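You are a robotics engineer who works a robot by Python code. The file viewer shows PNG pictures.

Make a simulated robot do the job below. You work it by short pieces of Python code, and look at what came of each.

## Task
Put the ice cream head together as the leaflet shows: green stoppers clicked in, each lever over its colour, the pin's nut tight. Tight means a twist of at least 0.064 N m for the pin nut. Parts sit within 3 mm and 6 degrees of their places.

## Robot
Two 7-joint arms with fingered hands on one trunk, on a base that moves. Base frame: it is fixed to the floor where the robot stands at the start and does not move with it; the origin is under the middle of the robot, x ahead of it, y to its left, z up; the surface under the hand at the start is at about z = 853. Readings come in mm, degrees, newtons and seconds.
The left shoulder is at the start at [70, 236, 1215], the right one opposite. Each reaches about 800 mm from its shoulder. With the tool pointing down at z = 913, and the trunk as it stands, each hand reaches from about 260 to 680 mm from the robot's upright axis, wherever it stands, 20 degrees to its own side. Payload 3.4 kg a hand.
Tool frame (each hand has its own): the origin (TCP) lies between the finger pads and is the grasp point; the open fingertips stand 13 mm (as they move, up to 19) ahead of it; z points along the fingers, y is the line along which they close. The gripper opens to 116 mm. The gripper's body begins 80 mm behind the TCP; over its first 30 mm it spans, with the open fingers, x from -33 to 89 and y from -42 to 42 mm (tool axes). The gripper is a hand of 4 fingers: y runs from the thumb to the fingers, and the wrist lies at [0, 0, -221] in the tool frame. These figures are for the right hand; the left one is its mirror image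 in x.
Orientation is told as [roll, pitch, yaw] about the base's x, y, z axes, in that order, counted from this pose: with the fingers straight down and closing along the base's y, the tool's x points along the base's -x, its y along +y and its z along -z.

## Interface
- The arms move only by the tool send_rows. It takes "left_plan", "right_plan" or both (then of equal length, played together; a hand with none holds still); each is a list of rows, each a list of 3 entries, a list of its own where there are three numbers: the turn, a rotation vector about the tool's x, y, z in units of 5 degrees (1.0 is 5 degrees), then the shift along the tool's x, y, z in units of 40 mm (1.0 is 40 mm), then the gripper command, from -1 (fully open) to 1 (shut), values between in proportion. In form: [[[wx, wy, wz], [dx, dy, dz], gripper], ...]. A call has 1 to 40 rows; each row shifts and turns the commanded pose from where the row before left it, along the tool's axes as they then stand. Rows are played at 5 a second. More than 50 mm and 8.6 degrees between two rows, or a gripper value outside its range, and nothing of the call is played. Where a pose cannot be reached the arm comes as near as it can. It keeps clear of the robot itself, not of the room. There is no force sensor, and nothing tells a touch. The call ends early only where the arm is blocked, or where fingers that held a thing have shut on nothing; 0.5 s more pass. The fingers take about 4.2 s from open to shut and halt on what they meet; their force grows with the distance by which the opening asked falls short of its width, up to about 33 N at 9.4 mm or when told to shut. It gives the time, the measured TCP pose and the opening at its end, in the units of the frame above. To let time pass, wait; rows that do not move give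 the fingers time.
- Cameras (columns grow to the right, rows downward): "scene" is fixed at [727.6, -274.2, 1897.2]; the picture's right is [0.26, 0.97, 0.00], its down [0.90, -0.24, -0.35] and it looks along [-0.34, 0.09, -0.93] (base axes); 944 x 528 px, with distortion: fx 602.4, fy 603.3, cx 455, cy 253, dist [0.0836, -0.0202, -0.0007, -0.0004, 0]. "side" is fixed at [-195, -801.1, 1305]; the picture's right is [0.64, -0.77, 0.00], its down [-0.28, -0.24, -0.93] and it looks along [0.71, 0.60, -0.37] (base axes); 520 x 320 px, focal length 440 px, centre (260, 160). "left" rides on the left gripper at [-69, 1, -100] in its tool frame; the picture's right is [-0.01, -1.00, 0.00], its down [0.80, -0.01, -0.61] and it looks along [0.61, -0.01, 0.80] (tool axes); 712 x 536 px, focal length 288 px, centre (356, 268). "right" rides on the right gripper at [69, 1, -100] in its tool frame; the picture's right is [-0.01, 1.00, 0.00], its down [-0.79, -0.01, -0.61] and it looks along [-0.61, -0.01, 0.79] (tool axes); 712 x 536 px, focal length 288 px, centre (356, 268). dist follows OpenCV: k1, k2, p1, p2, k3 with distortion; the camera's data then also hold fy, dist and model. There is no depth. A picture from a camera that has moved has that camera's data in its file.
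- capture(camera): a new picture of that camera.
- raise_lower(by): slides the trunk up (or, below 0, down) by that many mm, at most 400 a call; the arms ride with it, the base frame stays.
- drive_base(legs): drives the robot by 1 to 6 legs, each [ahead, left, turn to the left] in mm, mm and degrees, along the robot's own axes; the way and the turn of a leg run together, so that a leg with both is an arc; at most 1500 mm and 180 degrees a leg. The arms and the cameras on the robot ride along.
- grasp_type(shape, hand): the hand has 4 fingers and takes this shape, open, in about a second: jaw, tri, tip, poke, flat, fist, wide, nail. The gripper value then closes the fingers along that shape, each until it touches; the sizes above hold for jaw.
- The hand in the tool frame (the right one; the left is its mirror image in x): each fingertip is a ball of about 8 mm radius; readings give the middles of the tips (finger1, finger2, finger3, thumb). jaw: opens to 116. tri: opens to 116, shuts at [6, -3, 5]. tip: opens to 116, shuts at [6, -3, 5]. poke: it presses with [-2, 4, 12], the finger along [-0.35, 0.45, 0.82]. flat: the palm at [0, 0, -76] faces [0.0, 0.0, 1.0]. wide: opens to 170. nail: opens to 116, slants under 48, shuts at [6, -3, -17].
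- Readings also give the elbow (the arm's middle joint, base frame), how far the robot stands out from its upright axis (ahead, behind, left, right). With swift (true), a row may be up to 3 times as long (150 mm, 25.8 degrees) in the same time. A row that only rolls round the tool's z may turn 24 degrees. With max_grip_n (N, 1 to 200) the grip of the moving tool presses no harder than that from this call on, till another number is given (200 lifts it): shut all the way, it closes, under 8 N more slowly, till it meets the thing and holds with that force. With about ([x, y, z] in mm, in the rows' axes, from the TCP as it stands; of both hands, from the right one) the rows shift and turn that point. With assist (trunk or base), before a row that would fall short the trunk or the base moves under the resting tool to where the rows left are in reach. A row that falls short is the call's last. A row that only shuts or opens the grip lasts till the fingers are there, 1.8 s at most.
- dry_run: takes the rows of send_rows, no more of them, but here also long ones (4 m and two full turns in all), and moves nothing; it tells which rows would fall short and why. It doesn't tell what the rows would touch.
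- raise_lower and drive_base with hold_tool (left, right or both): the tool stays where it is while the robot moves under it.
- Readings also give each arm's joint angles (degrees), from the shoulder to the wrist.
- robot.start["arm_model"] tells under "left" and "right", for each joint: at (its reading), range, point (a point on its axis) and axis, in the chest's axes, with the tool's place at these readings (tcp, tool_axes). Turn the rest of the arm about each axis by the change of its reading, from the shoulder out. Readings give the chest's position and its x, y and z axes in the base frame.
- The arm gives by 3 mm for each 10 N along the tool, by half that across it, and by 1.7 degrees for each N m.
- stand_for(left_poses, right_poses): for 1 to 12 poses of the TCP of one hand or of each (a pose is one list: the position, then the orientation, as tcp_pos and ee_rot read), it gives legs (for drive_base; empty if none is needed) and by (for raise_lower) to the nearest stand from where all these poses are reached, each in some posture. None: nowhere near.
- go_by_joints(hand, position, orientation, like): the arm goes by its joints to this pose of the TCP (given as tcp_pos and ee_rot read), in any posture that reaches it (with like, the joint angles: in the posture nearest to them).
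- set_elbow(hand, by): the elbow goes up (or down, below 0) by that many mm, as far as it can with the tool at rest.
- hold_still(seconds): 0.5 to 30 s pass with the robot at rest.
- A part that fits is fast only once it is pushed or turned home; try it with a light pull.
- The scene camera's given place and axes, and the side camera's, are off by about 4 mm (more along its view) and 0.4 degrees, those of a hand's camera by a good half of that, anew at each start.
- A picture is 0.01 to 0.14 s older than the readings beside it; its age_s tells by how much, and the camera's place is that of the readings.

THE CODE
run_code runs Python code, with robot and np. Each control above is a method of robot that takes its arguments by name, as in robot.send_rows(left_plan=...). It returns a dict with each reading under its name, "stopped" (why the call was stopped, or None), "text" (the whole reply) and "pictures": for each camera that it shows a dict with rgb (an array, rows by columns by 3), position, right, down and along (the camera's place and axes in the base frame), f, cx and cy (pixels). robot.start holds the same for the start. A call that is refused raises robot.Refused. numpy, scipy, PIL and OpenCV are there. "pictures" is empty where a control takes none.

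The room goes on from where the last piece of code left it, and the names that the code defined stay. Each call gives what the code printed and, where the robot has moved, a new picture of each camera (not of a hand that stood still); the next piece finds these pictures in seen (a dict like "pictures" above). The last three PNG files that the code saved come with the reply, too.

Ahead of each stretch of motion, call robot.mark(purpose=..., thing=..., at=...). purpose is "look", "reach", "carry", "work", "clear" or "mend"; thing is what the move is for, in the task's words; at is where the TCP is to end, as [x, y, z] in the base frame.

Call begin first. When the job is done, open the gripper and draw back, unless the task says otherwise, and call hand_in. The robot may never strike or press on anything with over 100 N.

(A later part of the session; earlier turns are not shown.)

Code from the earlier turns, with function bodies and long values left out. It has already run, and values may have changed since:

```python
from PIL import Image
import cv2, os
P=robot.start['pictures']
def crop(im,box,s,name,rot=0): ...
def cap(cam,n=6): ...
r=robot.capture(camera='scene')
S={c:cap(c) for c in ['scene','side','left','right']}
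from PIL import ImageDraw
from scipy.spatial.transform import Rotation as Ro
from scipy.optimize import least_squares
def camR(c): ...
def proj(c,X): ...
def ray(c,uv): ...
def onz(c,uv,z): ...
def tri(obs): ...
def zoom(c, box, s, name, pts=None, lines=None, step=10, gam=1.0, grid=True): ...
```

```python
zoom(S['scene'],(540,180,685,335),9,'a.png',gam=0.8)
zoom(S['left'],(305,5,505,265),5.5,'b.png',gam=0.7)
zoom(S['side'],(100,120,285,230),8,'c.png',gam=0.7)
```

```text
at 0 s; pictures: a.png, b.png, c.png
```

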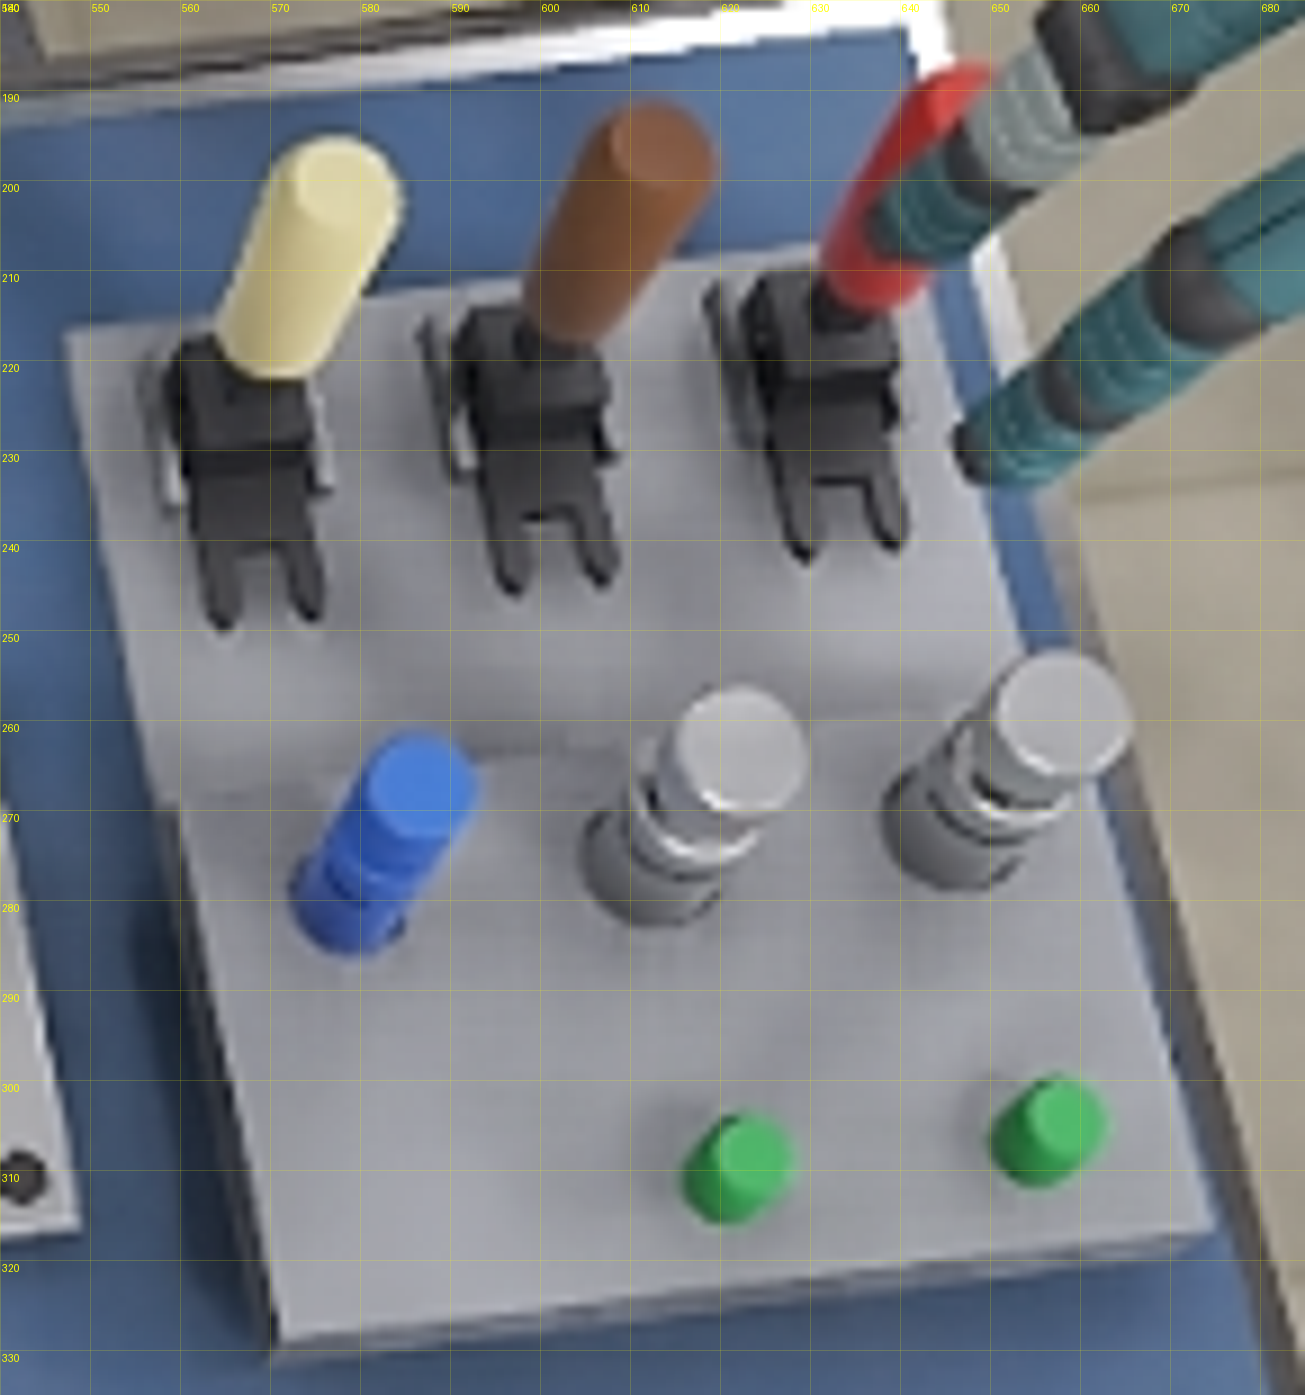

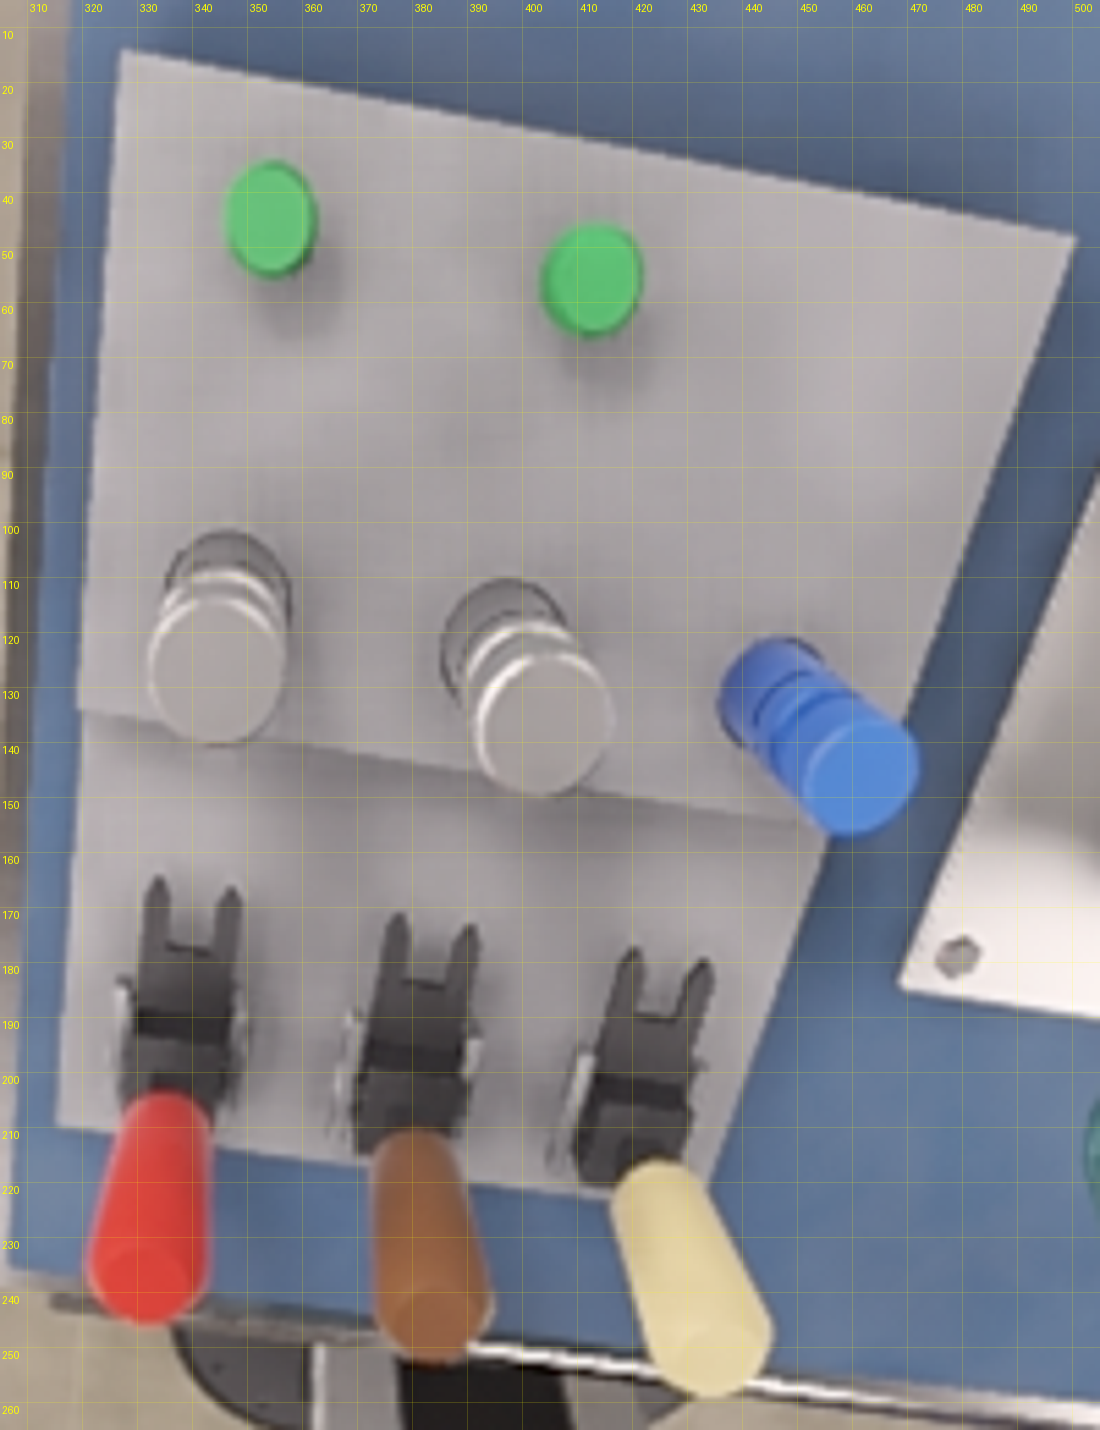

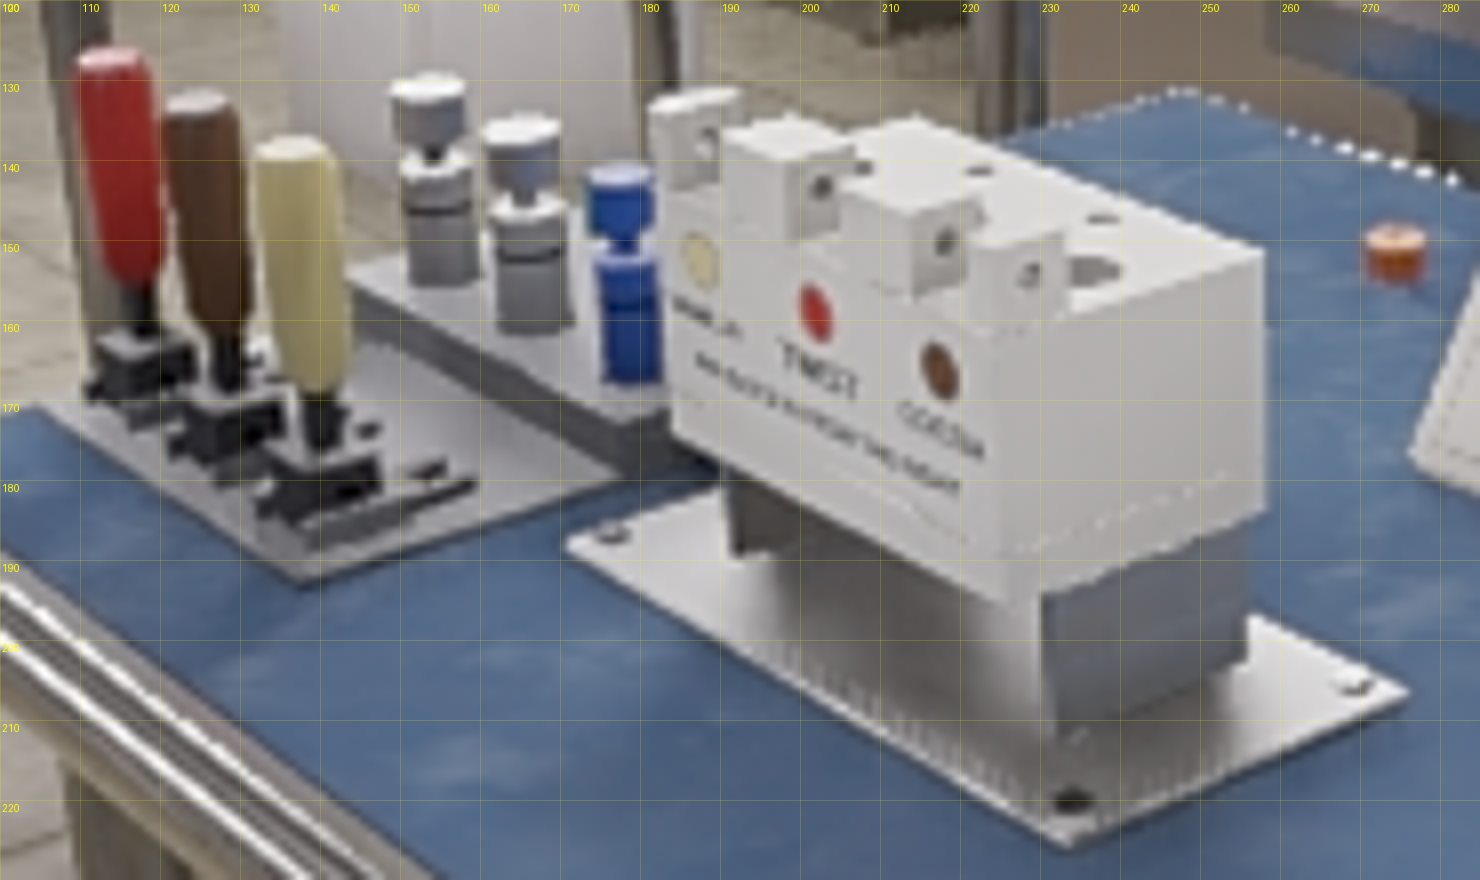

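```python
zoom(S['right'],(470,75,712,255),6,'a.png',gam=0.6)
zoom(S['right'],(40,0,260,75),7,'b1.png',gam=0.8)
zoom(S['scene'],(255,225,375,265),12,'b2.png',gam=0.8)
def stack(names,out,horiz=False):
    ims=[Image.open(n) for n in names]
    if horiz:
        W=sum(i.width for i in ims);H=max(i.height for i in ims)
    else:
        W=max(i.width for i in ims);H=sum(i.height for i in ims)
    o=Image.new('RGB',(W,H));k=0
    for i in ims:
        o.paste(i,(k,0) if horiz else (0,k)); k+=i.width if horiz else i.height
    for n in names: os.remove(n)
    o.save(out)
stack(['b1.png','b2.png'],'b.png')
zoom(S['side'],(220,230,320,305),9,'c1.png',gam=0.7)
zoom(S['side'],(262,140,286,164),16,'c2.png',gam=0.7)
zoom(S['scene'],(567,441,591,465),16,'c3.png',gam=0.7)
zoom(S['right'],(408,308,432,332),16,'c4.png',gam=0.7)
stack(['c2.png','c3.png','c4.png'],'c5.png',True)
stack(['c1.png','c5.png'],'c.png')
```

```text
at 0 s; pictures: a.png, b.png, c.png
```

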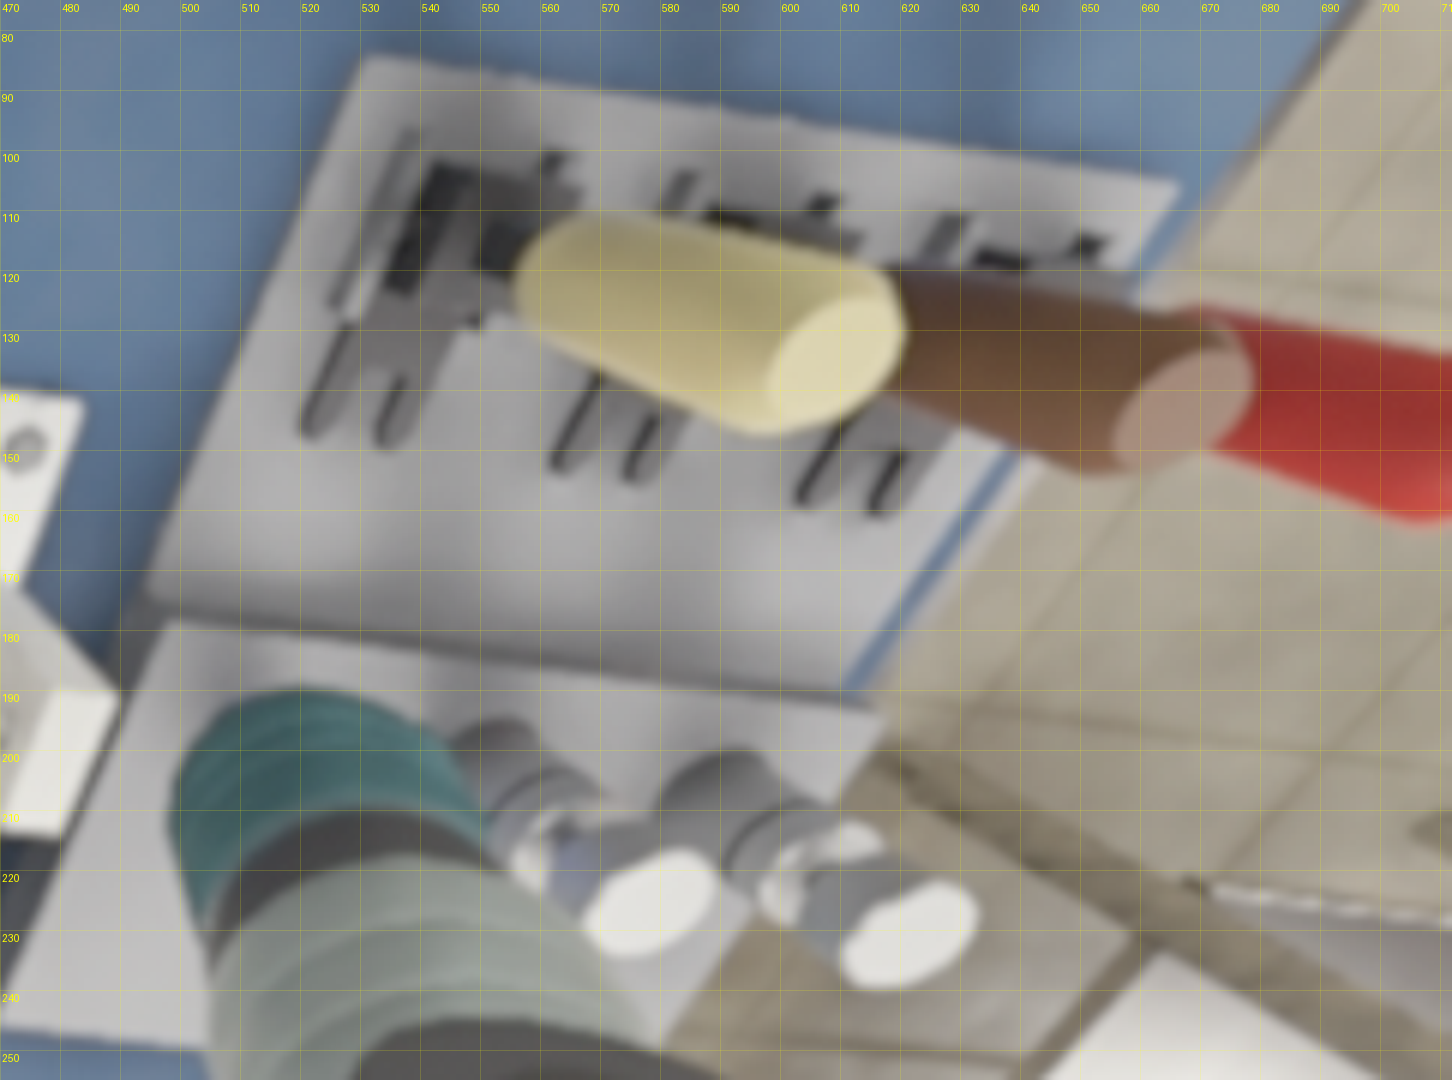

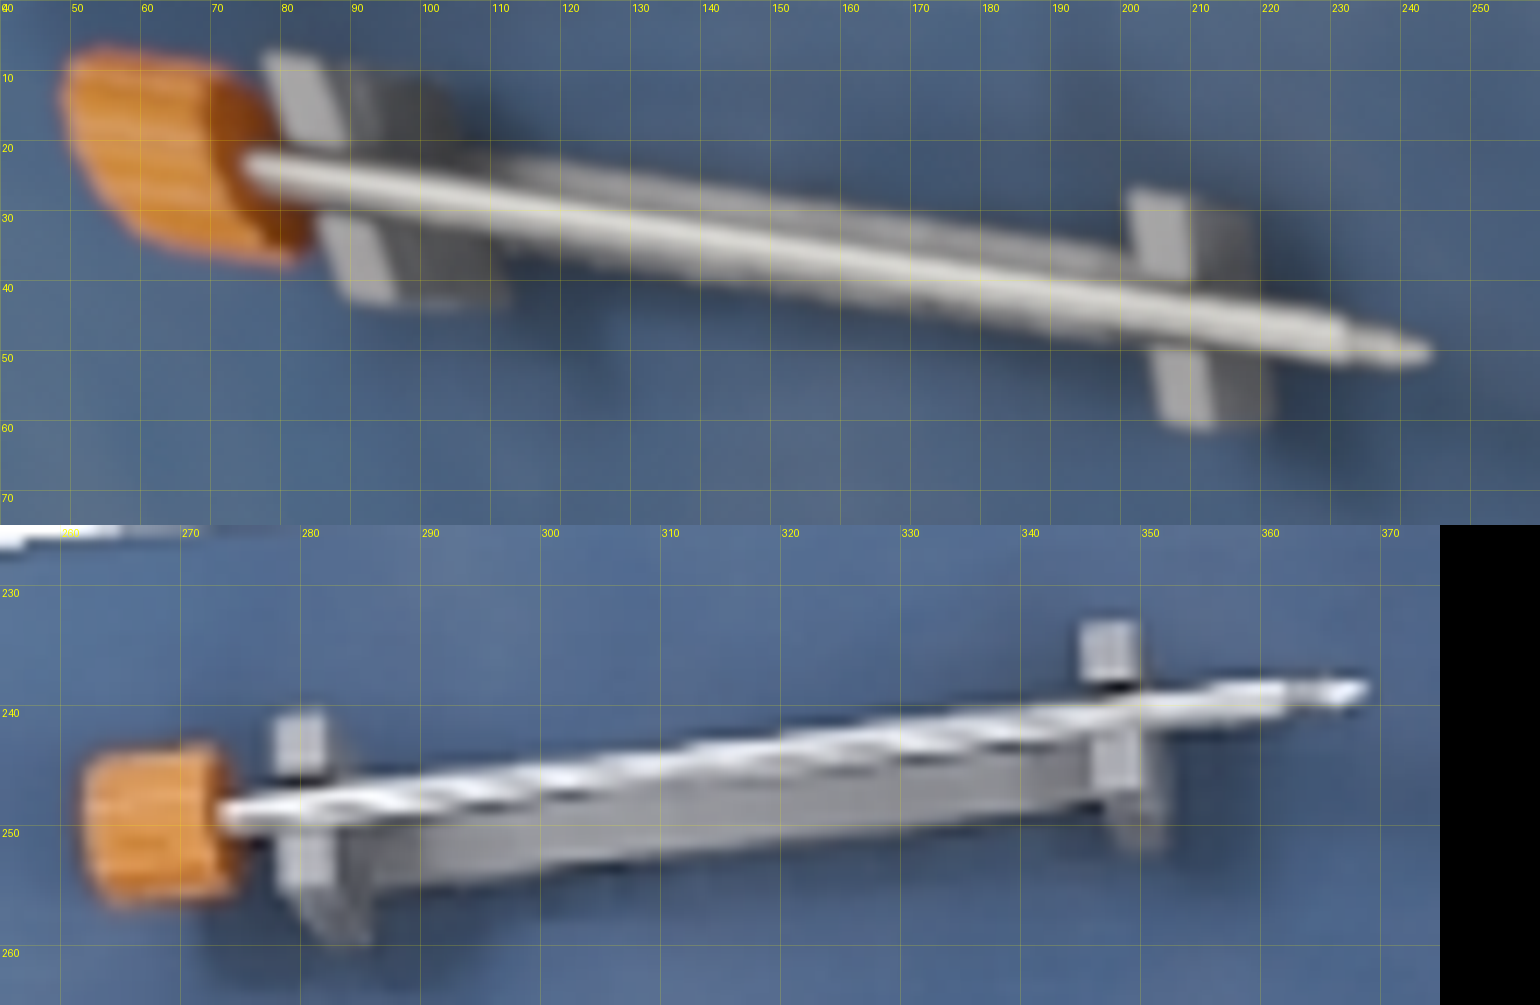

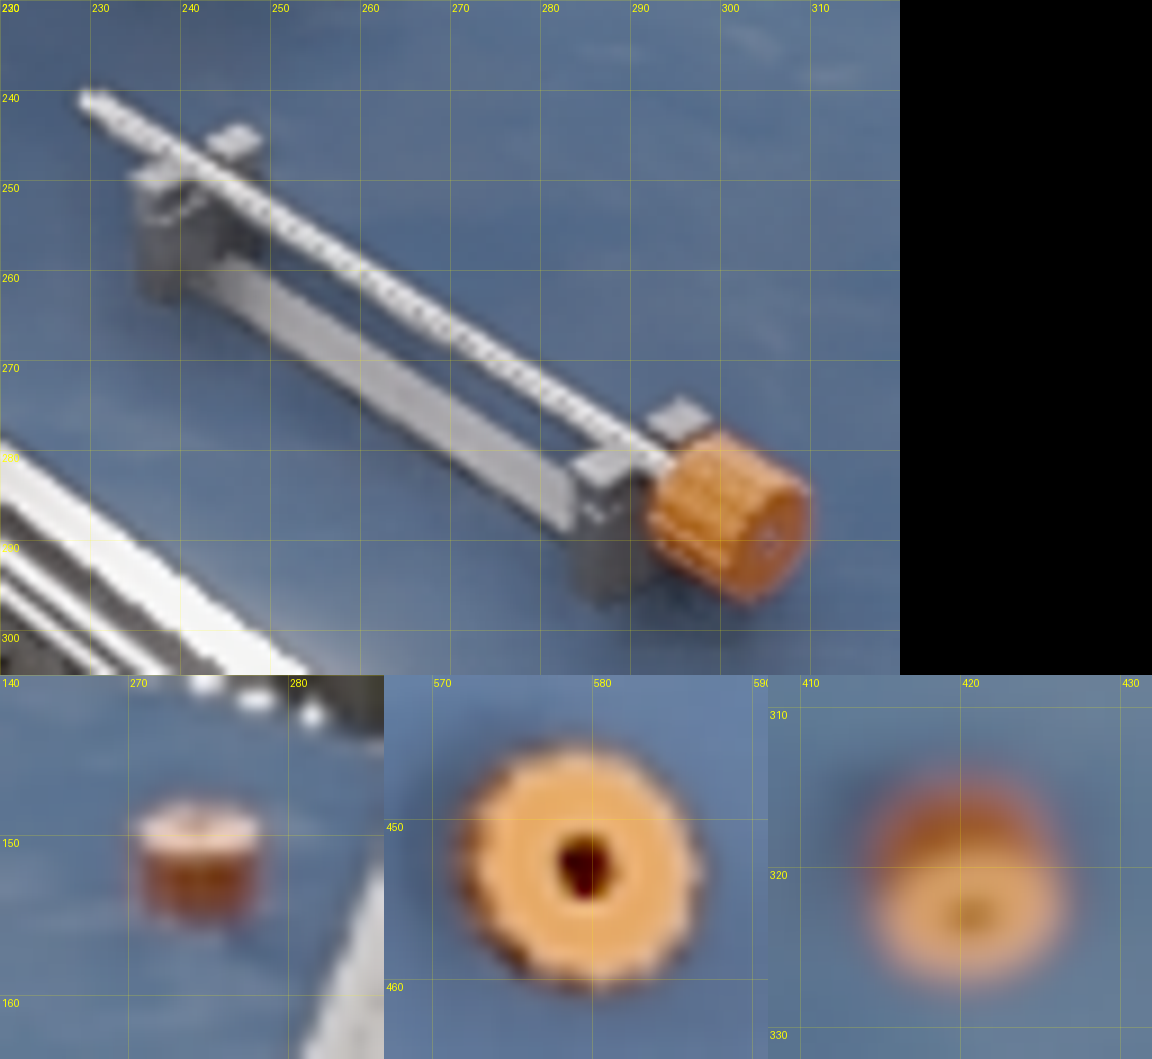

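```python
OB={}
def add(cam,box,s,d):
    for k,(a,b) in d.items(): OB.setdefault(k,{})[cam]=np.array([box[0]+a/s,box[1]+b/s])
add('scene',(400,225),9,dict(hR=(415,446),hM=(722,411),hL=(1026,375),sR=(592,595),sL=(900,558),tBR=(318,706),tBL=(1196,597),pFR=(70,396),pFL=(1238,260),pBL=(1341,823),pBR=(128,973),bFR=(124,432),bFL=(1196,305),bBL=(1279,772),bBR=(177,906),
 l1FR=(252,180),l1FL=(314,173),l2FR=(452,155),l2FL=(620,136),l2BL=(638,265),l2BR=(469,285),l3FR=(758,119),l3FL=(927,100),l3BL=(949,226),l3BR=(779,244),l4FR=(1067,83),l4FL=(1128,76),l4BL=(1148,205),l4BR=(1088,210)))
add('left',(460,75),6,dict(hL=(801,638),hM=(1108,687),hR=(1406,733),sL=(1097,468),sR=(1417,523),tBL=(847,317),pBL=(283,64),pBR=(1383,265),pFL=(50,657),bBL=(320,137),bBR=(1313,317),bFL=(115,624),
 l4BL=(680,805),l4BR=(739,815),l4FR=(657,937),l3BL=(886,835),l3BR=(1056,859),l3FR=(955,989),l3FL=(792,965),l2BL=(1197,882),l2BR=(1361,905),l2FR=(1249,1028),l2FL=(1088,1006),l1FL=(1378,1047),l1FR=(1433,1056)))
add('right',(295,105),7,dict(hR=(367,712),hM=(714,754),hL=(1053,792),sR=(511,904),sL=(836,940),tBR=(198,947),tBL=(1105,1047),pFR=(66,78),pFL=(1324,258),pBR=(55,692),bFR=(118,157),bFL=(1253,315),bBR=(102,655),
 l1FR=(224,459),l1FL=(305,468),l2FR=(492,493),l2FL=(713,518),l2BL=(681,686),l2BR=(470,659),l3FR=(897,543),l3FL=(1108,570),l3BR=(858,706),l4FR=(1289,593),l4FL=(1364,602),l4BL=(1295,765),l4BR=(1225,757)))
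add('side',(100,120),8,dict(pFL=(565,545),pFR=(1068,846),pBR=(1411,692),bFL=(612,533),bFR=(1073,799),bBR=(1355,684),tBR=(1265,250),tBL=(915,118),sR=(1102,218),sL=(978,171),
 red=(112,58),brown=(197,102),cream=(292,148),g2=(428,88),g1=(521,130),blue=(620,175),trFR=(303,583)))
add('scene',(540,180),9,dict(cream=(342,182),brown=(660,143),blue=(423,785),g1=(742,750),g2=(1064,712),s1=(754,1154),s2=(1067,1115),trFR=(65,331),trBR=(281,1340),trBL=(1215,1228),
  cfR=(223,628),cfL=(312,618),bfR=(514,592),bfL=(602,583),rfR=(805,560),rfL=(893,548)))
add('left',(305,5),5.5,dict(cream=(712,1358),brown=(438,1324),red=(147,1286),blue=(862,775),g1=(545,724),g2=(216,670),s1=(596,277),s2=(270,216),trBR=(1077,236),trBL=(121,48),trFL=(57,1125),
  cfR=(704,959),cfL=(634,947),bfR=(471,924),bfL=(400,913),rfR=(232,886),rfL=(159,875)))
add('right',(470,75),6,dict(cream=(836,360),brown=(1183,412),g1=(650,902),g2=(910,935),trFR=(366,54),trFL=(1181,183),cfR=(308,438),cfL=(386,449)))
add('right',(295,105),7,dict(trBR=(1219,987)))
add('right',(40,0),7,dict(ptip=(1434,354),pbase=(245,162),v1=(1160,235),v2=(1181,387),v3=(305,100),v4=(356,259)))
add('scene',(255,225),12,dict(ptip=(1369,689-525),pbase=(220,815-525),v1=(1108,651-525),v2=(1115,758-525),v3=(300,743-525),v4=(305,857-525)))
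add('side',(220,230),9,dict(v1=(158,176),v2=(234,141),v3=(603,463),v4=(680,416)))
add('side',(262,140),16,dict(nut=(198,828-675)))
add('scene',(567,441),16,dict(nut=(586-384,866-675)))
add('right',(408,308),16,dict(nut=(970-768,914-675)))
def adj(c,p):
    c=dict(c); R=camR(c); u,_,vt=np.linalg.svd(R); R=u@vt
    c['position']=np.array(c['position'])+p[:3]@R
    R=Ro.from_rotvec(np.radians(p[3:6])).as_matrix().T@R
    c['right'],c['down'],c['along']=R; return c
cams=['scene','side','left','right']
names=[k for k in OB if len(OB[k])>1]
X0=np.array([tri([(S[c],uv) for c,uv in OB[k].items()])[0] for k in names])
def res(p):
    r=[];C={}
    for i,c in enumerate(cams):
        q=p[6*i:6*i+6]; C[c]=adj(S[c],q)
        r+=list(q/(np.array([3,3,5,.3,.3,.3]) if i<2 else np.array([1.5,1.5,2.5,.17,.17,.17])))
    X=p[24:].reshape(-1,3)
    for k,x in zip(names,X):
        for c,uv in OB[k].items(): r+=list((proj(C[c],x)[0]-uv)/0.35)
    return np.array(r)
sol=least_squares(res,np.r_[np.zeros(24),X0.ravel()],loss='soft_l1')
print(sol.x[:24].reshape(4,6), np.sqrt(np.mean(sol.fun**2)))
CORR={c:sol.x[6*i:6*i+6] for i,c in enumerate(cams)}
C0={c:adj(S[c],CORR[c]) for c in cams}
PT=dict(zip(names,sol.x[24:].reshape(-1,3)))
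for k in names: print(k,PT[k],[ (c,(proj(C0[c],PT[k])[0]-uv).round(1).tolist()) for c,uv in OB[k].items()])
```

```text
[[ 1.71 -1.39  4.57 -0.35  0.26  0.17]
 [-0.03 -0.71  0.95 -0.13 -0.17  0.18]
 [-0.58 -0.92 -0.7   0.06 -0.04 -0.2 ]
 [-1.64 -0.26 -2.27  0.07 -0.09  0.01]] 0.531898294462101
hR [ 428.85 -203.35  977.53] [('scene', [-0.0, 0.2]), ('left', [-0.1, 0.2]), ('right', [-0.1, 0.2])]
hM [ 436.31 -148.9   977.39] [('scene', [-0.1, 0.0]), ('left', [-0.0, 0.0]), ('right', [0.1, 0.0])]
hL [443.73 -94.51 977.15] [('scene', [-0.1, -0.0]), ('left', [-0.1, 0.1]), ('right', [-0.0, 0.2])]
sR [ 463.16 -180.31  977.4 ] [('scene', [-0.1, 0.0]), ('left', [-0.0, 0.0]), ('right', [0.1, 0.0]), ('side', [0.1, 0.0])]
sL [ 470.66 -125.91  977.23] [('scene', [-0.1, -0.0]), ('left', [-0.1, 0.0]), ('right', [0.0, 0.0]), ('side', [0.3, -0.1])]
tBR [ 470.35 -232.32  978.4 ] [('scene', [-0.3, 0.0]), ('right', [0.2, 0.0]), ('side', [0.0, -0.0])]
tBL [491.23 -77.05 977.23] [('scene', [0.4, 0.0]), ('left', [0.2, -0.1]), ('right', [-0.0, -1.0]), ('side', [-0.4, -0.0])]
pFR [ 360.5  -259.09  856.24] [('scene', [-0.2, -0.1]), ('right', [0.0, 0.2]), ('side', [-0.3, 0.1])]
pFL [393.32 -22.29 856.98] [('scene', [-0.3, -0.5]), ('left', [-0.3, -0.1]), ('right', [-0.2, 0.2]), ('side', [-0.1, -0.1])]
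pBL [511.2  -38.7  856.26] [('scene', [-0.1, -0.1]), ('left', [-0.0, -0.1])]
pBR [ 479.2  -275.22  857.19] [('scene', [0.2, 0.1]), ('left', [0.3, -0.0]), ('right', [0.1, -0.4]), ('side', [-0.3, 0.1])]
bFR [ 372.62 -250.22  861.35] [('scene', [-0.1, -0.1]), ('right', [0.0, 0.1]), ('side', [-0.0, 0.1])]
bFL [402.49 -34.3  860.54] [('scene', [-0.1, -0.0]), ('left', [0.0, -0.0]), ('right', [0.2, 0.0]), ('side', [0.2, 0.1])]
bBL [499.49 -48.1  860.47] [('scene', [0.0, 0.0]), ('left', [0.0, 0.0])]
bBR [ 469.88 -263.67  860.68] [('scene', [-0.2, 0.3]), ('left', [-0.1, 0.1]), ('right', [-0.0, -0.0]), ('side', [-0.1, -0.3])]
l1FR [ 381.07 -220.1  1002.  ] [('scene', [0.0, -0.1]), ('left', [0.0, -0.1]), ('right', [0.0, -0.0])]
l1FL [ 382.54 -209.55 1001.81] [('scene', [-0.2, -0.1]), ('left', [-0.1, -0.0]), ('right', [0.0, 0.1])]
l2FR [ 385.99 -184.97 1001.78] [('scene', [-0.0, 0.1]), ('left', [-0.0, 0.1]), ('right', [0.0, 0.0])]
l2FL [ 389.81 -155.37 1001.3 ] [('scene', [-0.1, 0.0]), ('left', [-0.0, 0.0]), ('right', [0.0, 0.0])]
l2BL [ 413.68 -158.21 1001.51] [('scene', [0.2, -0.3]), ('left', [0.0, -0.1]), ('right', [-0.1, -0.0])]
l2BR [ 409.62 -187.94 1001.18] [('scene', [0.2, -0.2]), ('left', [-0.0, -0.1]), ('right', [-0.2, 0.0])]
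l3FR [ 393.2  -130.52 1001.75] [('scene', [0.2, -0.1]), ('left', [0.1, -0.0]), ('right', [-0.0, -0.1])]
l3FL [ 397.35 -101.11 1001.41] [('scene', [-0.2, 0.0]), ('left', [0.1, -0.1]), ('right', [0.2, -0.1])]
l3BL [ 421.13 -103.9  1001.35] [('scene', [-0.0, -0.1]), ('left', [0.0, -0.0])]
l3BR [ 417.11 -133.15 1001.52] [('scene', [0.4, 0.1]), ('left', [-0.1, 0.2]), ('right', [-0.3, 0.1])]
l4FR [ 401.2   -76.13 1001.63] [('scene', [-0.0, 0.2]), ('left', [-0.4, 1.0]), ('right', [-0.2, 0.4])]
l4FL [ 402.31  -65.19 1001.29] [('scene', [-0.1, 0.1]), ('right', [0.1, -0.0])]
l4BL [ 426.31  -68.71 1001.71] [('scene', [0.1, -0.3]), ('left', [0.2, -0.3]), ('right', [0.1, -0.3])]
l4BR [ 424.61  -79.06 1001.48] [('scene', [0.2, -0.2]), ('left', [0.4, -0.3]), ('right', [0.1, -0.7])]
red [374.98 161.62 976.42] [('side', [-0.1, -0.0]), ('left', [0.0, -0.0])]
brown [366.86 102.41 976.67] [('side', [0.2, -0.2]), ('scene', [-0.2, 0.0]), ('left', [-0.1, -0.1]), ('right', [0.0, -0.1])]
cream [358.84  44.05 975.96] [('side', [-0.1, 0.2]), ('scene', [0.2, 0.0]), ('left', [0.3, -0.1]), ('right', [0.1, -0.1])]
g2 [482.19 147.61 942.07] [('side', [0.1, 0.2]), ('scene', [-0.2, -0.1]), ('left', [-0.1, -0.0]), ('right', [0.0, 0.2])]
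g1 [473.9   88.08 942.15] [('side', [0.0, 0.2]), ('scene', [-0.2, -0.1]), ('left', [-0.2, 0.1]), ('right', [-0.1, 0.4])]
blue [466.02  28.78 943.  ] [('side', [0.1, -0.2]), ('scene', [-0.1, 0.2]), ('left', [-0.1, 0.1])]
trFR [328.15  17.85 855.88] [('side', [-0.3, 0.0]), ('scene', [-0.2, 0.1]), ('right', [0.1, 0.1])]
s1 [538.53  79.75 894.54] [('scene', [0.1, 0.2]), ('left', [0.0, 0.1])]
s2 [546.54 138.71 895.42] [('scene', [0.1, 0.1]), ('left', [0.0, 0.1])]
trBR [545.74 -12.9  875.37] [('scene', [0.1, -0.1]), ('left', [0.1, -0.2]), ('right', [0.1, -0.5])]
trBL [570.19 165.74 874.12] [('scene', [-0.1, -0.1]), ('left', [-0.0, -0.1])]
cfR [400.68  28.74 859.47] [('scene', [0.5, -0.0]), ('left', [0.1, 0.1]), ('right', [-0.2, -0.0])]
cfL [403.32  46.88 859.5 ] [('scene', [0.6, -0.0]), ('left', [-0.0, 0.2]), ('right', [-0.4, 0.0])]
bfR [408.05  87.85 857.51] [('scene', [0.0, 0.1]), ('left', [-0.0, 0.1])]
bfL [410.71 105.7  857.65] [('scene', [0.0, 0.0]), ('left', [-0.0, 0.0])]
rfR [416.52 147.35 856.87] [('scene', [0.0, 0.1]), ('left', [-0.0, 0.1])]
rfL [419.02 165.19 857.33] [('scene', [0.0, 0.2]), ('left', [-0.0, 0.1])]
trFL [352.19 194.96 857.02] [('left', [0.1, -0.1]), ('right', [0.1, -0.0])]
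ptip [ 292.92 -312.98  875.68] [('right', [-0.0, -0.0]), ('scene', [0.0, 0.0])]
pbase [ 268.89 -481.98  877.16] [('right', [0.1, 0.0]), ('scene', [-0.2, -0.2])]
v1 [ 278.36 -349.1   879.44] [('right', [0.0, -0.1]), ('scene', [0.1, -0.0]), ('side', [0.5, -0.0])]
v2 [ 296.46 -351.72  879.65] [('right', [-0.0, -0.2]), ('scene', [0.2, 0.4]), ('side', [0.1, -0.1])]
v3 [ 262.22 -467.69  879.33] [('right', [-0.0, -0.1]), ('scene', [0.3, 0.1]), ('side', [0.1, -0.0])]
v4 [ 280.28 -470.25  879.8 ] [('right', [-0.1, 0.1]), ('scene', [0.0, -0.0]), ('side', [-0.2, 0.1])]
nut [738.69 -64.75 866.  ] [('side', [0.1, 0.1]), ('scene', [-0.0, -0.0]), ('right', [0.1, 0.1])]
at 0 s; pictures: none, as the robot has not moved
```

```python
HY=-7.8
RH=Ro.from_euler('z',HY,degrees=True).as_matrix(); OH=PT['hM'].copy()
def toH(X): return (np.array(X)-OH)@RH
def frH(X): return np.array(X,float)@RH.T+OH
for k in names: print(k,toH(PT[k]).round(1),end='; ')
print()
def onplane(c,uv,n,p):
    o,d=ray(c,uv); return o+d*((p-o)@n)/(d@n)
for uv,v in [((598,842),78),((795,869),42.5),((1092,913),-12.5),((1377,954),-67.5)]:
    print('lughole',toH(onplane(C0['left'],(460+uv[0]/6,75+uv[1]/6),RH[:,1],frH([0,v,0]))))
for uv,v in [((1032,273),-78),((945,241),-42.5),((823,186),12.5),((708,140),67.5)]:
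    print('lughole side',toH(onplane(C0['side'],(100+uv[0]/8,120+uv[1]/8),RH[:,1],frH([0,v,0]))))
R0=np.diag([-1.,1,-1])
def rpy2R(e): return Ro.from_euler('xyz',e,degrees=True).as_matrix()@R0
def R2rpy(R): return Ro.from_matrix(R@R0).as_euler('xyz',degrees=True)
Lp=[[538,80,886],[546,139,886],[463,-180,990],[466,29,935],[429,-203,1070],[429,-203,1000],[359,44,950],[375,162,950],[396,-199,1072],[350,-193,1072]]
for yaw in (-8,172,-98):
    print(yaw,robot.stand_for(left_poses=[p+[0,0,yaw] for p in Lp])['text'])
print(robot.stand_for(left_poses=[[739,-65,865,0,0,-8]])['text'])
print(robot.stand_for(left_poses=[p+[0,0,-8] for p in Lp]+[[720,-65,865,0,0,-8]])['text'])
print(robot.stand_for(right_poses=[[270,-470,880,0,0,82],[370,-400,995,0,0,82],[392,-233,995,0,0,82]])['text'])
```

```text
hR [ -0.  -55.    0.1]; hM [0. 0. 0.]; hL [-0.  54.9 -0.2]; sR [ 30.9 -27.5   0. ]; sL [30.9 27.4 -0.2]; tBR [ 45. -78.   1.]; tBL [44.7 78.6 -0.2]; pFR [ -60.2 -119.5 -121.1]; pFL [ -59.8  119.6 -120.4]; pBL [  59.2  119.3 -121.1]; pBR [  59.6 -119.3 -120.2]; bFR [ -49.4 -109.  -116. ]; bFL [ -49.1  109.  -116.8]; bBL [  48.9  108.4 -116.9]; bBR [  48.8 -109.2 -116.7]; l1FR [-45.1 -78.   24.6]; l1FL [-45.  -67.4  24.4]; l2FR [-45.  -42.6  24.4]; l2FL [-45.2 -12.7  23.9]; l2BL [-21.2 -12.3  24.1]; l2BR [-21.1 -42.3  23.8]; l3FR [-45.2  12.4  24.4]; l3FL [-45.1  42.1  24. ]; l3BL [-21.2  42.5  24. ]; l3BR [-21.2  13.   24.1]; l4FR [-44.7  67.3  24.2]; l4FL [-45.   78.3  23.9]; l4BL [-20.8  78.1  24.3]; l4BR [-21.1  67.6  24.1]; red [-102.9  299.3   -1. ]; brown [-102.9  239.6   -0.7]; cream [-102.9  180.7   -1.4]; g2 [  5.2 300.  -35.3]; g1 [  5.1 239.9 -35.2]; blue [  5.3 180.1 -34.4]; trFR [-129.8  150.5 -121.5]; s1 [ 70.2 240.4 -82.8]; s2 [ 70.2 299.9 -82. ]; trBR [  90.   149.6 -102.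 ]; trBL [  89.9  329.9 -103.3]; cfR [ -59.4  171.2 -117.9]; cfL [ -59.3  189.5 -117.9]; bfR [ -60.1  230.7 -119.9]; bfL [ -59.9  248.8 -119.7]; rfR [ -59.8  290.8 -120.5]; rfL [ -59.8  308.8 -120.1]; trFL [-130.   329.3 -120.4]; ptip [-119.8 -182.  -101.7]; pbase [-120.7 -352.7 -100.2]; v1 [-129.3 -219.8  -97.9]; v2 [-111.  -219.9  -97.7]; v3 [-129.2 -339.5  -98.1]; v4 [-111.  -339.5  -97.6]; nut [ 288.2  124.4 -111.4]; 
lughole [-33.16  78.    13.48]
lughole [-32.93  42.5   13.35]
lughole [-33.01 -12.5   13.53]
lughole [-33.07 -67.5   13.21]
lughole side [-33.06 -78.    14.65]
lughole side [-33.52 -42.5   13.62]
lughole side [-32.88  12.5   14.16]
lughole side [-33.15  67.5   13.53]
-8 legs: [[0.0, -75.0, 0.0], [0.0, 0.0, -15.0]]
by: 0.0
172 legs: [[0.0, -75.0, 0.0], [0.0, 0.0, -15.0]]
by: 0.0
-98 legs: [[0.0, -75.0, 0.0], [0.0, 0.0, -15.0]]
by: 0.0
legs: [[0.0, -75.0, 0.0], [0.0, 0.0, -60.0]]
by: -100.0
legs: [[0.0, -150.0, 0.0], [0.0, 0.0, -60.0]]
by: -200.0
legs: []
by: 0.0
at 0 s; pictures: scene, side
```

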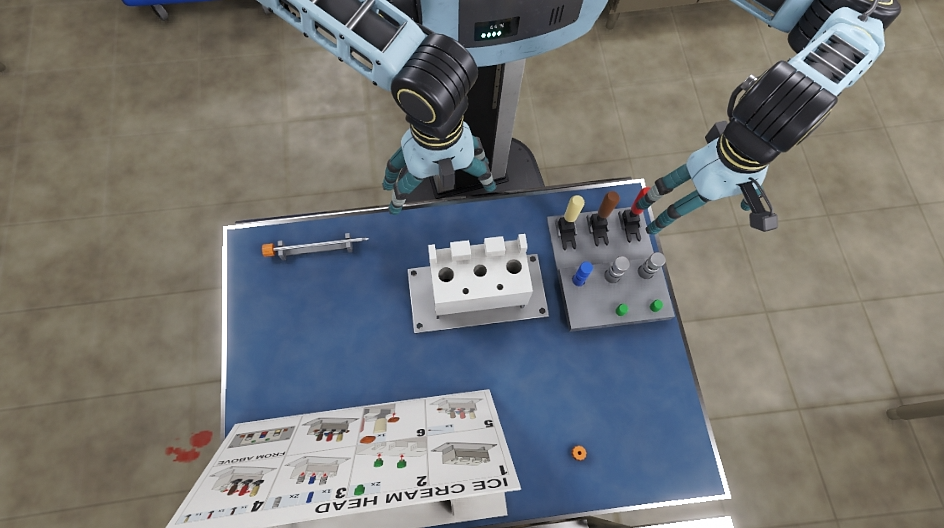

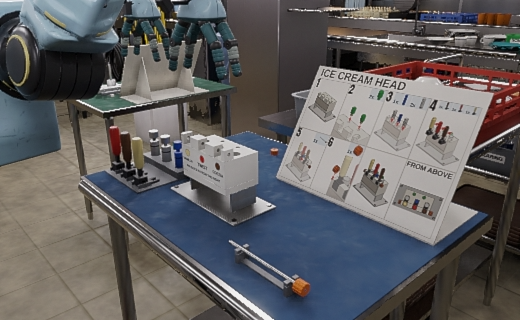

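```python
AM=robot.start['arm_model']
def fk(h,q,pts=False):
    m=AM[h]; R=np.eye(3); t=np.zeros(3); P=[]
    for i in range(7):
        a=np.array(m['axis'][i]); a=a/np.linalg.norm(a); p=np.array(m['point'][i])
        P.append(R@p+t)
        Ri=cv2.Rodrigues(a*np.radians(q[i]-m['at'][i]))[0]
        t=R@(p-Ri@p)+t; R=R@Ri
    T=R@np.array(m['tcp'])+t; RT=R@np.array(m['tool_axes']).T
    return (T,RT,np.array(P)) if pts else (T,RT)
def ik(h,pos,R,base,q0,w=0.02):
    # base: x,y,heading,chest z
    Rb=Ro.from_euler('z',base[2],degrees=True).as_matrix(); o=np.array([base[0],base[1],base[3]])+Rb@np.array([5.,0,0])
    p=Rb.T@(np.array(pos)-o); Rr=Rb.T@R
    rg=np.array(AM[h]['range']); q0=np.clip(q0,rg[:,0]+1.01,rg[:,1]-1.01)
    def f(q):
        T,RT=fk(h,q); return np.r_[T-p,np.degrees(cv2.Rodrigues(RT.T@Rr)[0].ravel())*4,w*(q-q0)]
    s=least_squares(f,q0,bounds=(rg[:,0]+1,rg[:,1]-1))
    return s.x,np.linalg.norm(s.fun[:6])
qL=np.array(robot.start['left_joint angles']); qR=np.array(robot.start['right_joint angles'])
for e in (2,20,40,60,90,144):
    q=qL.copy(); q[3]=e; P_=fk('left',q,True)[2]; print(e,np.linalg.norm(P_[5]-P_[1]))
for base in [(0,0,0,1215),(0,-75,-15,1215),(20,-100,-15,1215),(20,-100,-15,1330)]:
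    print(base)
    for p in Lp+[[396,-199,1150],[375,162,1120]]:
        q,e=ik('left',p,rpy2R([0,0,-8]),base,qL); print(p,q.round(0),round(e,1))
```

```text
2 577.9636800851343
20 578.2494399150964
40 561.9240655537251
60 528.576515473087
90 449.01532532490984
144 234.49729168014215
(0, 0, 0, 1215)
[538, 80, 886] [  73.   19.  -84.   71. -105.   85.  -46.] 0.0
[546, 139, 886] [  72.   27.  -83.   74. -105.   85.  -52.] 0.0
[463, -180, 990] [ 89. -22. -90.  46. -91.  88. -30.] 13.2
[466, 29, 935] [  75.   20.  -82.   90. -104.   92.  -29.] 0.0
[429, -203, 1070] [102. -22. -90.  52. -79.  90. -24.] 20.6
[429, -203, 1000] [ 91. -22. -90.  53. -89.  87. -23.] 18.5
[359, 44, 950] [  73.   29.  -82.  118. -104.   96.  -11.] 0.0
[375, 162, 950] [  71.   54.  -79.  126. -101.   93.  -27.] 0.0
[396, -199, 1072] [103. -22. -90.  57. -77.  91. -19.] 10.4
[350, -193, 1072] [ 99. -22. -84.  65. -83.  96. -10.] 0.1
[396, -199, 1150] [116. -22. -90.  52. -65.  94. -22.] 16.6
[375, 162, 1120] [ 88.  48. -63. 121. -78. 112. -23.] 0.0
(0, -75, -15, 1215)
[538, 80, 886] [  68.   58.  -81.   97. -103.   82.  -44.] 0.0
[546, 139, 886] [  67.   66.  -81.   96. -100.   80.  -53.] 0.0
[463, -180, 990] [  80.   17.  -79.   87. -100.   98.  -14.] 0.0
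[466, 29, 935] [  70.   59.  -79.  116. -101.   89.  -27.] 0.0
[429, -203, 1070] [ 88.  12. -74.  87. -93. 105.  -8.] 0.0
[429, -203, 1000] [ 81.  13. -79.  90. -99.  99.  -8.] 0.0
[359, 44, 950] [  71.   70.  -81.  141. -101.   89.  -13.] 0.0
[375, 162, 950] [ 77.  98. -88. 141. -97.  82. -40.] 0.0
[396, -199, 1072] [ 88.  12. -74.  95. -91. 106.  -1.] 0.0
[350, -193, 1072] [ 87.  13. -74. 104. -89. 106.   8.] 0.0
[396, -199, 1150] [ 97.  10. -70.  88. -83. 112.  -2.] 0.0
[375, 162, 1120] [ 95.  92. -67. 135. -69. 110. -37.] 0.0
(20, -100, -15, 1215)
[538, 80, 886] [  67.   65.  -82.  103. -102.   80.  -44.] 0.0
[546, 139, 886] [ 68.  72. -83. 101. -99.  78. -53.] 0.0
[463, -180, 990] [ 79.  23. -78.  97. -99.  99. -10.] 0.0
[466, 29, 935] [  70.   66.  -80.  122. -101.   88.  -27.] 0.0
[429, -203, 1070] [ 87.  17. -74.  97. -91. 106.  -3.] 0.0
[429, -203, 1000] [ 80.  18. -78.  99. -98. 100.  -4.] 0.0
[359, 44, 950] [ 70.  76. -81. 143. -99.  89. -16.] 11.9
[375, 162, 950] [ 78. 106. -91. 143. -97.  81. -45.] 3.4
[396, -199, 1072] [ 87.  17. -73. 104. -89. 106.   3.] 0.0
[350, -193, 1072] [ 87.  17. -73. 112. -86. 106.  12.] 0.0
[396, -199, 1150] [ 96.  15. -69.  98. -80. 112.   3.] 0.0
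[375, 162, 1120] [ 99. 100. -69. 138. -68. 111. -41.] 0.0
(20, -100, -15, 1330)
[538, 80, 886] [  57.   57.  -87.   90. -109.   66.  -46.] 0.0
[546, 139, 886] [  57.   63.  -87.   88. -105.   63.  -55.] 0.0
[463, -180, 990] [  68.   22.  -85.   92. -110.   87.  -13.] 0.0
[466, 29, 935] [  60.   61.  -88.  113. -113.   74.  -28.] 0.0
[429, -203, 1070] [  75.   19.  -81.   99. -103.   96.   -5.] 0.0
[429, -203, 1000] [  69.   18.  -86.   95. -110.   89.   -7.] 0.0
[359, 44, 950] [  58.   72.  -94.  136. -123.   74.  -14.] 0.0
[375, 162, 950] [  63.   96. -100.  134. -116.   62.  -38.] 0.0
[396, -199, 1072] [  74.   19.  -81.  105. -103.   97.    1.] 0.0
[350, -193, 1072] [  73.   19.  -82.  114. -104.   98.   10.] 0.0
[396, -199, 1150] [ 83.  18. -76. 105. -94. 103.   3.] 0.0
[375, 162, 1120] [ 87. 107. -84. 143. -86.  91. -46.] 6.1
at 0 s; pictures: none, as the robot has not moved
```

```python
ST=dict(robot.start); LOG=[]
def upd(r,show=True):
    global ST
    ST.update({k:v for k,v in r.items() if k!='pictures'}); LOG.append({k:v for k,v in r.items() if k!='pictures'})
    if r.get('stopped'): print('STOPPED',r['stopped'])
    return r
robot.mark(purpose='reach',thing='green stopper',at=[538,80,886])
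r=upd(robot.drive_base(legs=[[0,-60,-8]])); print(r['text'])
r=upd(robot.grasp_type(shape='tri',hand='left')); print(r['text'])
```

```text
clock: 1.8
left_tcp_pos: [485.0, 9.6, 1149.6]
left_ee_rot: [0.0, 0.1, -8.1]
left_finger_gap: 115.8
left_shape: jaw
left_fingertips: [[-19.9, 66.2, 5.2], [18.8, 66.3, 4.8], [19.0, -66.3, 5.0], [-18.9, -66.1, 5.3]]
left_joint angles: [93.5, 32.6, -66.5, 92.0, -85.8, 115.3, -29.0]
left_elbow: [355.9, 254.3, 1242.0]
right_tcp_pos: [328.7, -299.6, 1165.6]
right_ee_rot: [0.0, 0.2, -8.1]
right_finger_gap: 115.7
right_shape: jaw
right_fingertips: [[18.5, 66.1, 4.9], [-18.1, 65.7, 4.9], [-18.9, -65.5, 5.0], [19.0, -65.7, 5.4]]
right_joint angles: [-9.1, 143.7, 32.2, 119.6, -36.6, 76.2, 133.2]
right_elbow: [71.8, -462.1, 1437.9]
trunk travel left (down, up): [-721.0, 219.0]
robot x, y, heading: [-2.7, -60.8, -7.9]
stands out: [570.0, 263.0, 437.0, 458.0]
chest position: [0.2, -58.4, 1214.7]
chest axes: [[0.9901, -0.1403, -0.0025], [0.1403, 0.9901, -0.0011], [0.0026, 0.0008, 1.0]]
clock: 2.7
left_tcp_pos: [483.5, 8.8, 1149.6]
left_ee_rot: [0.1, 0.1, -8.1]
left_finger_gap: 115.8
left_shape: tri
left_fingertips: [[-19.9, 66.2, 5.2], [18.8, 66.3, 4.8], [19.0, -66.3, 5.0], [-18.9, -66.1, 5.3]]
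left_joint angles: [93.5, 32.6, -66.5, 92.0, -85.8, 115.3, -29.0]
left_elbow: [355.9, 254.3, 1242.0]
right_tcp_pos: [327.5, -301.2, 1164.1]
right_ee_rot: [0.1, 0.2, -8.1]
right_finger_gap: 115.7
right_shape: jaw
right_fingertips: [[18.5, 66.1, 4.9], [-18.1, 65.7, 4.9], [-18.9, -65.5, 5.0], [19.0, -65.7, 5.4]]
right_joint angles: [-9.1, 143.6, 32.2, 119.6, -36.6, 76.2, 133.3]
right_elbow: [71.8, -462.1, 1437.9]
trunk travel left (down, up): [-721.0, 219.0]
robot x, y, heading: [-2.7, -60.8, -7.9]
stands out: [570.0, 263.0, 435.0, 460.0]
chest position: [-0.0, -60.2, 1214.9]
chest axes: [[0.9901, -0.1404, -0.0025], [0.1404, 0.9901, 0.0003], [0.0024, -0.0007, 1.0]]
at 3 s; pictures: scene, right, left, side
```

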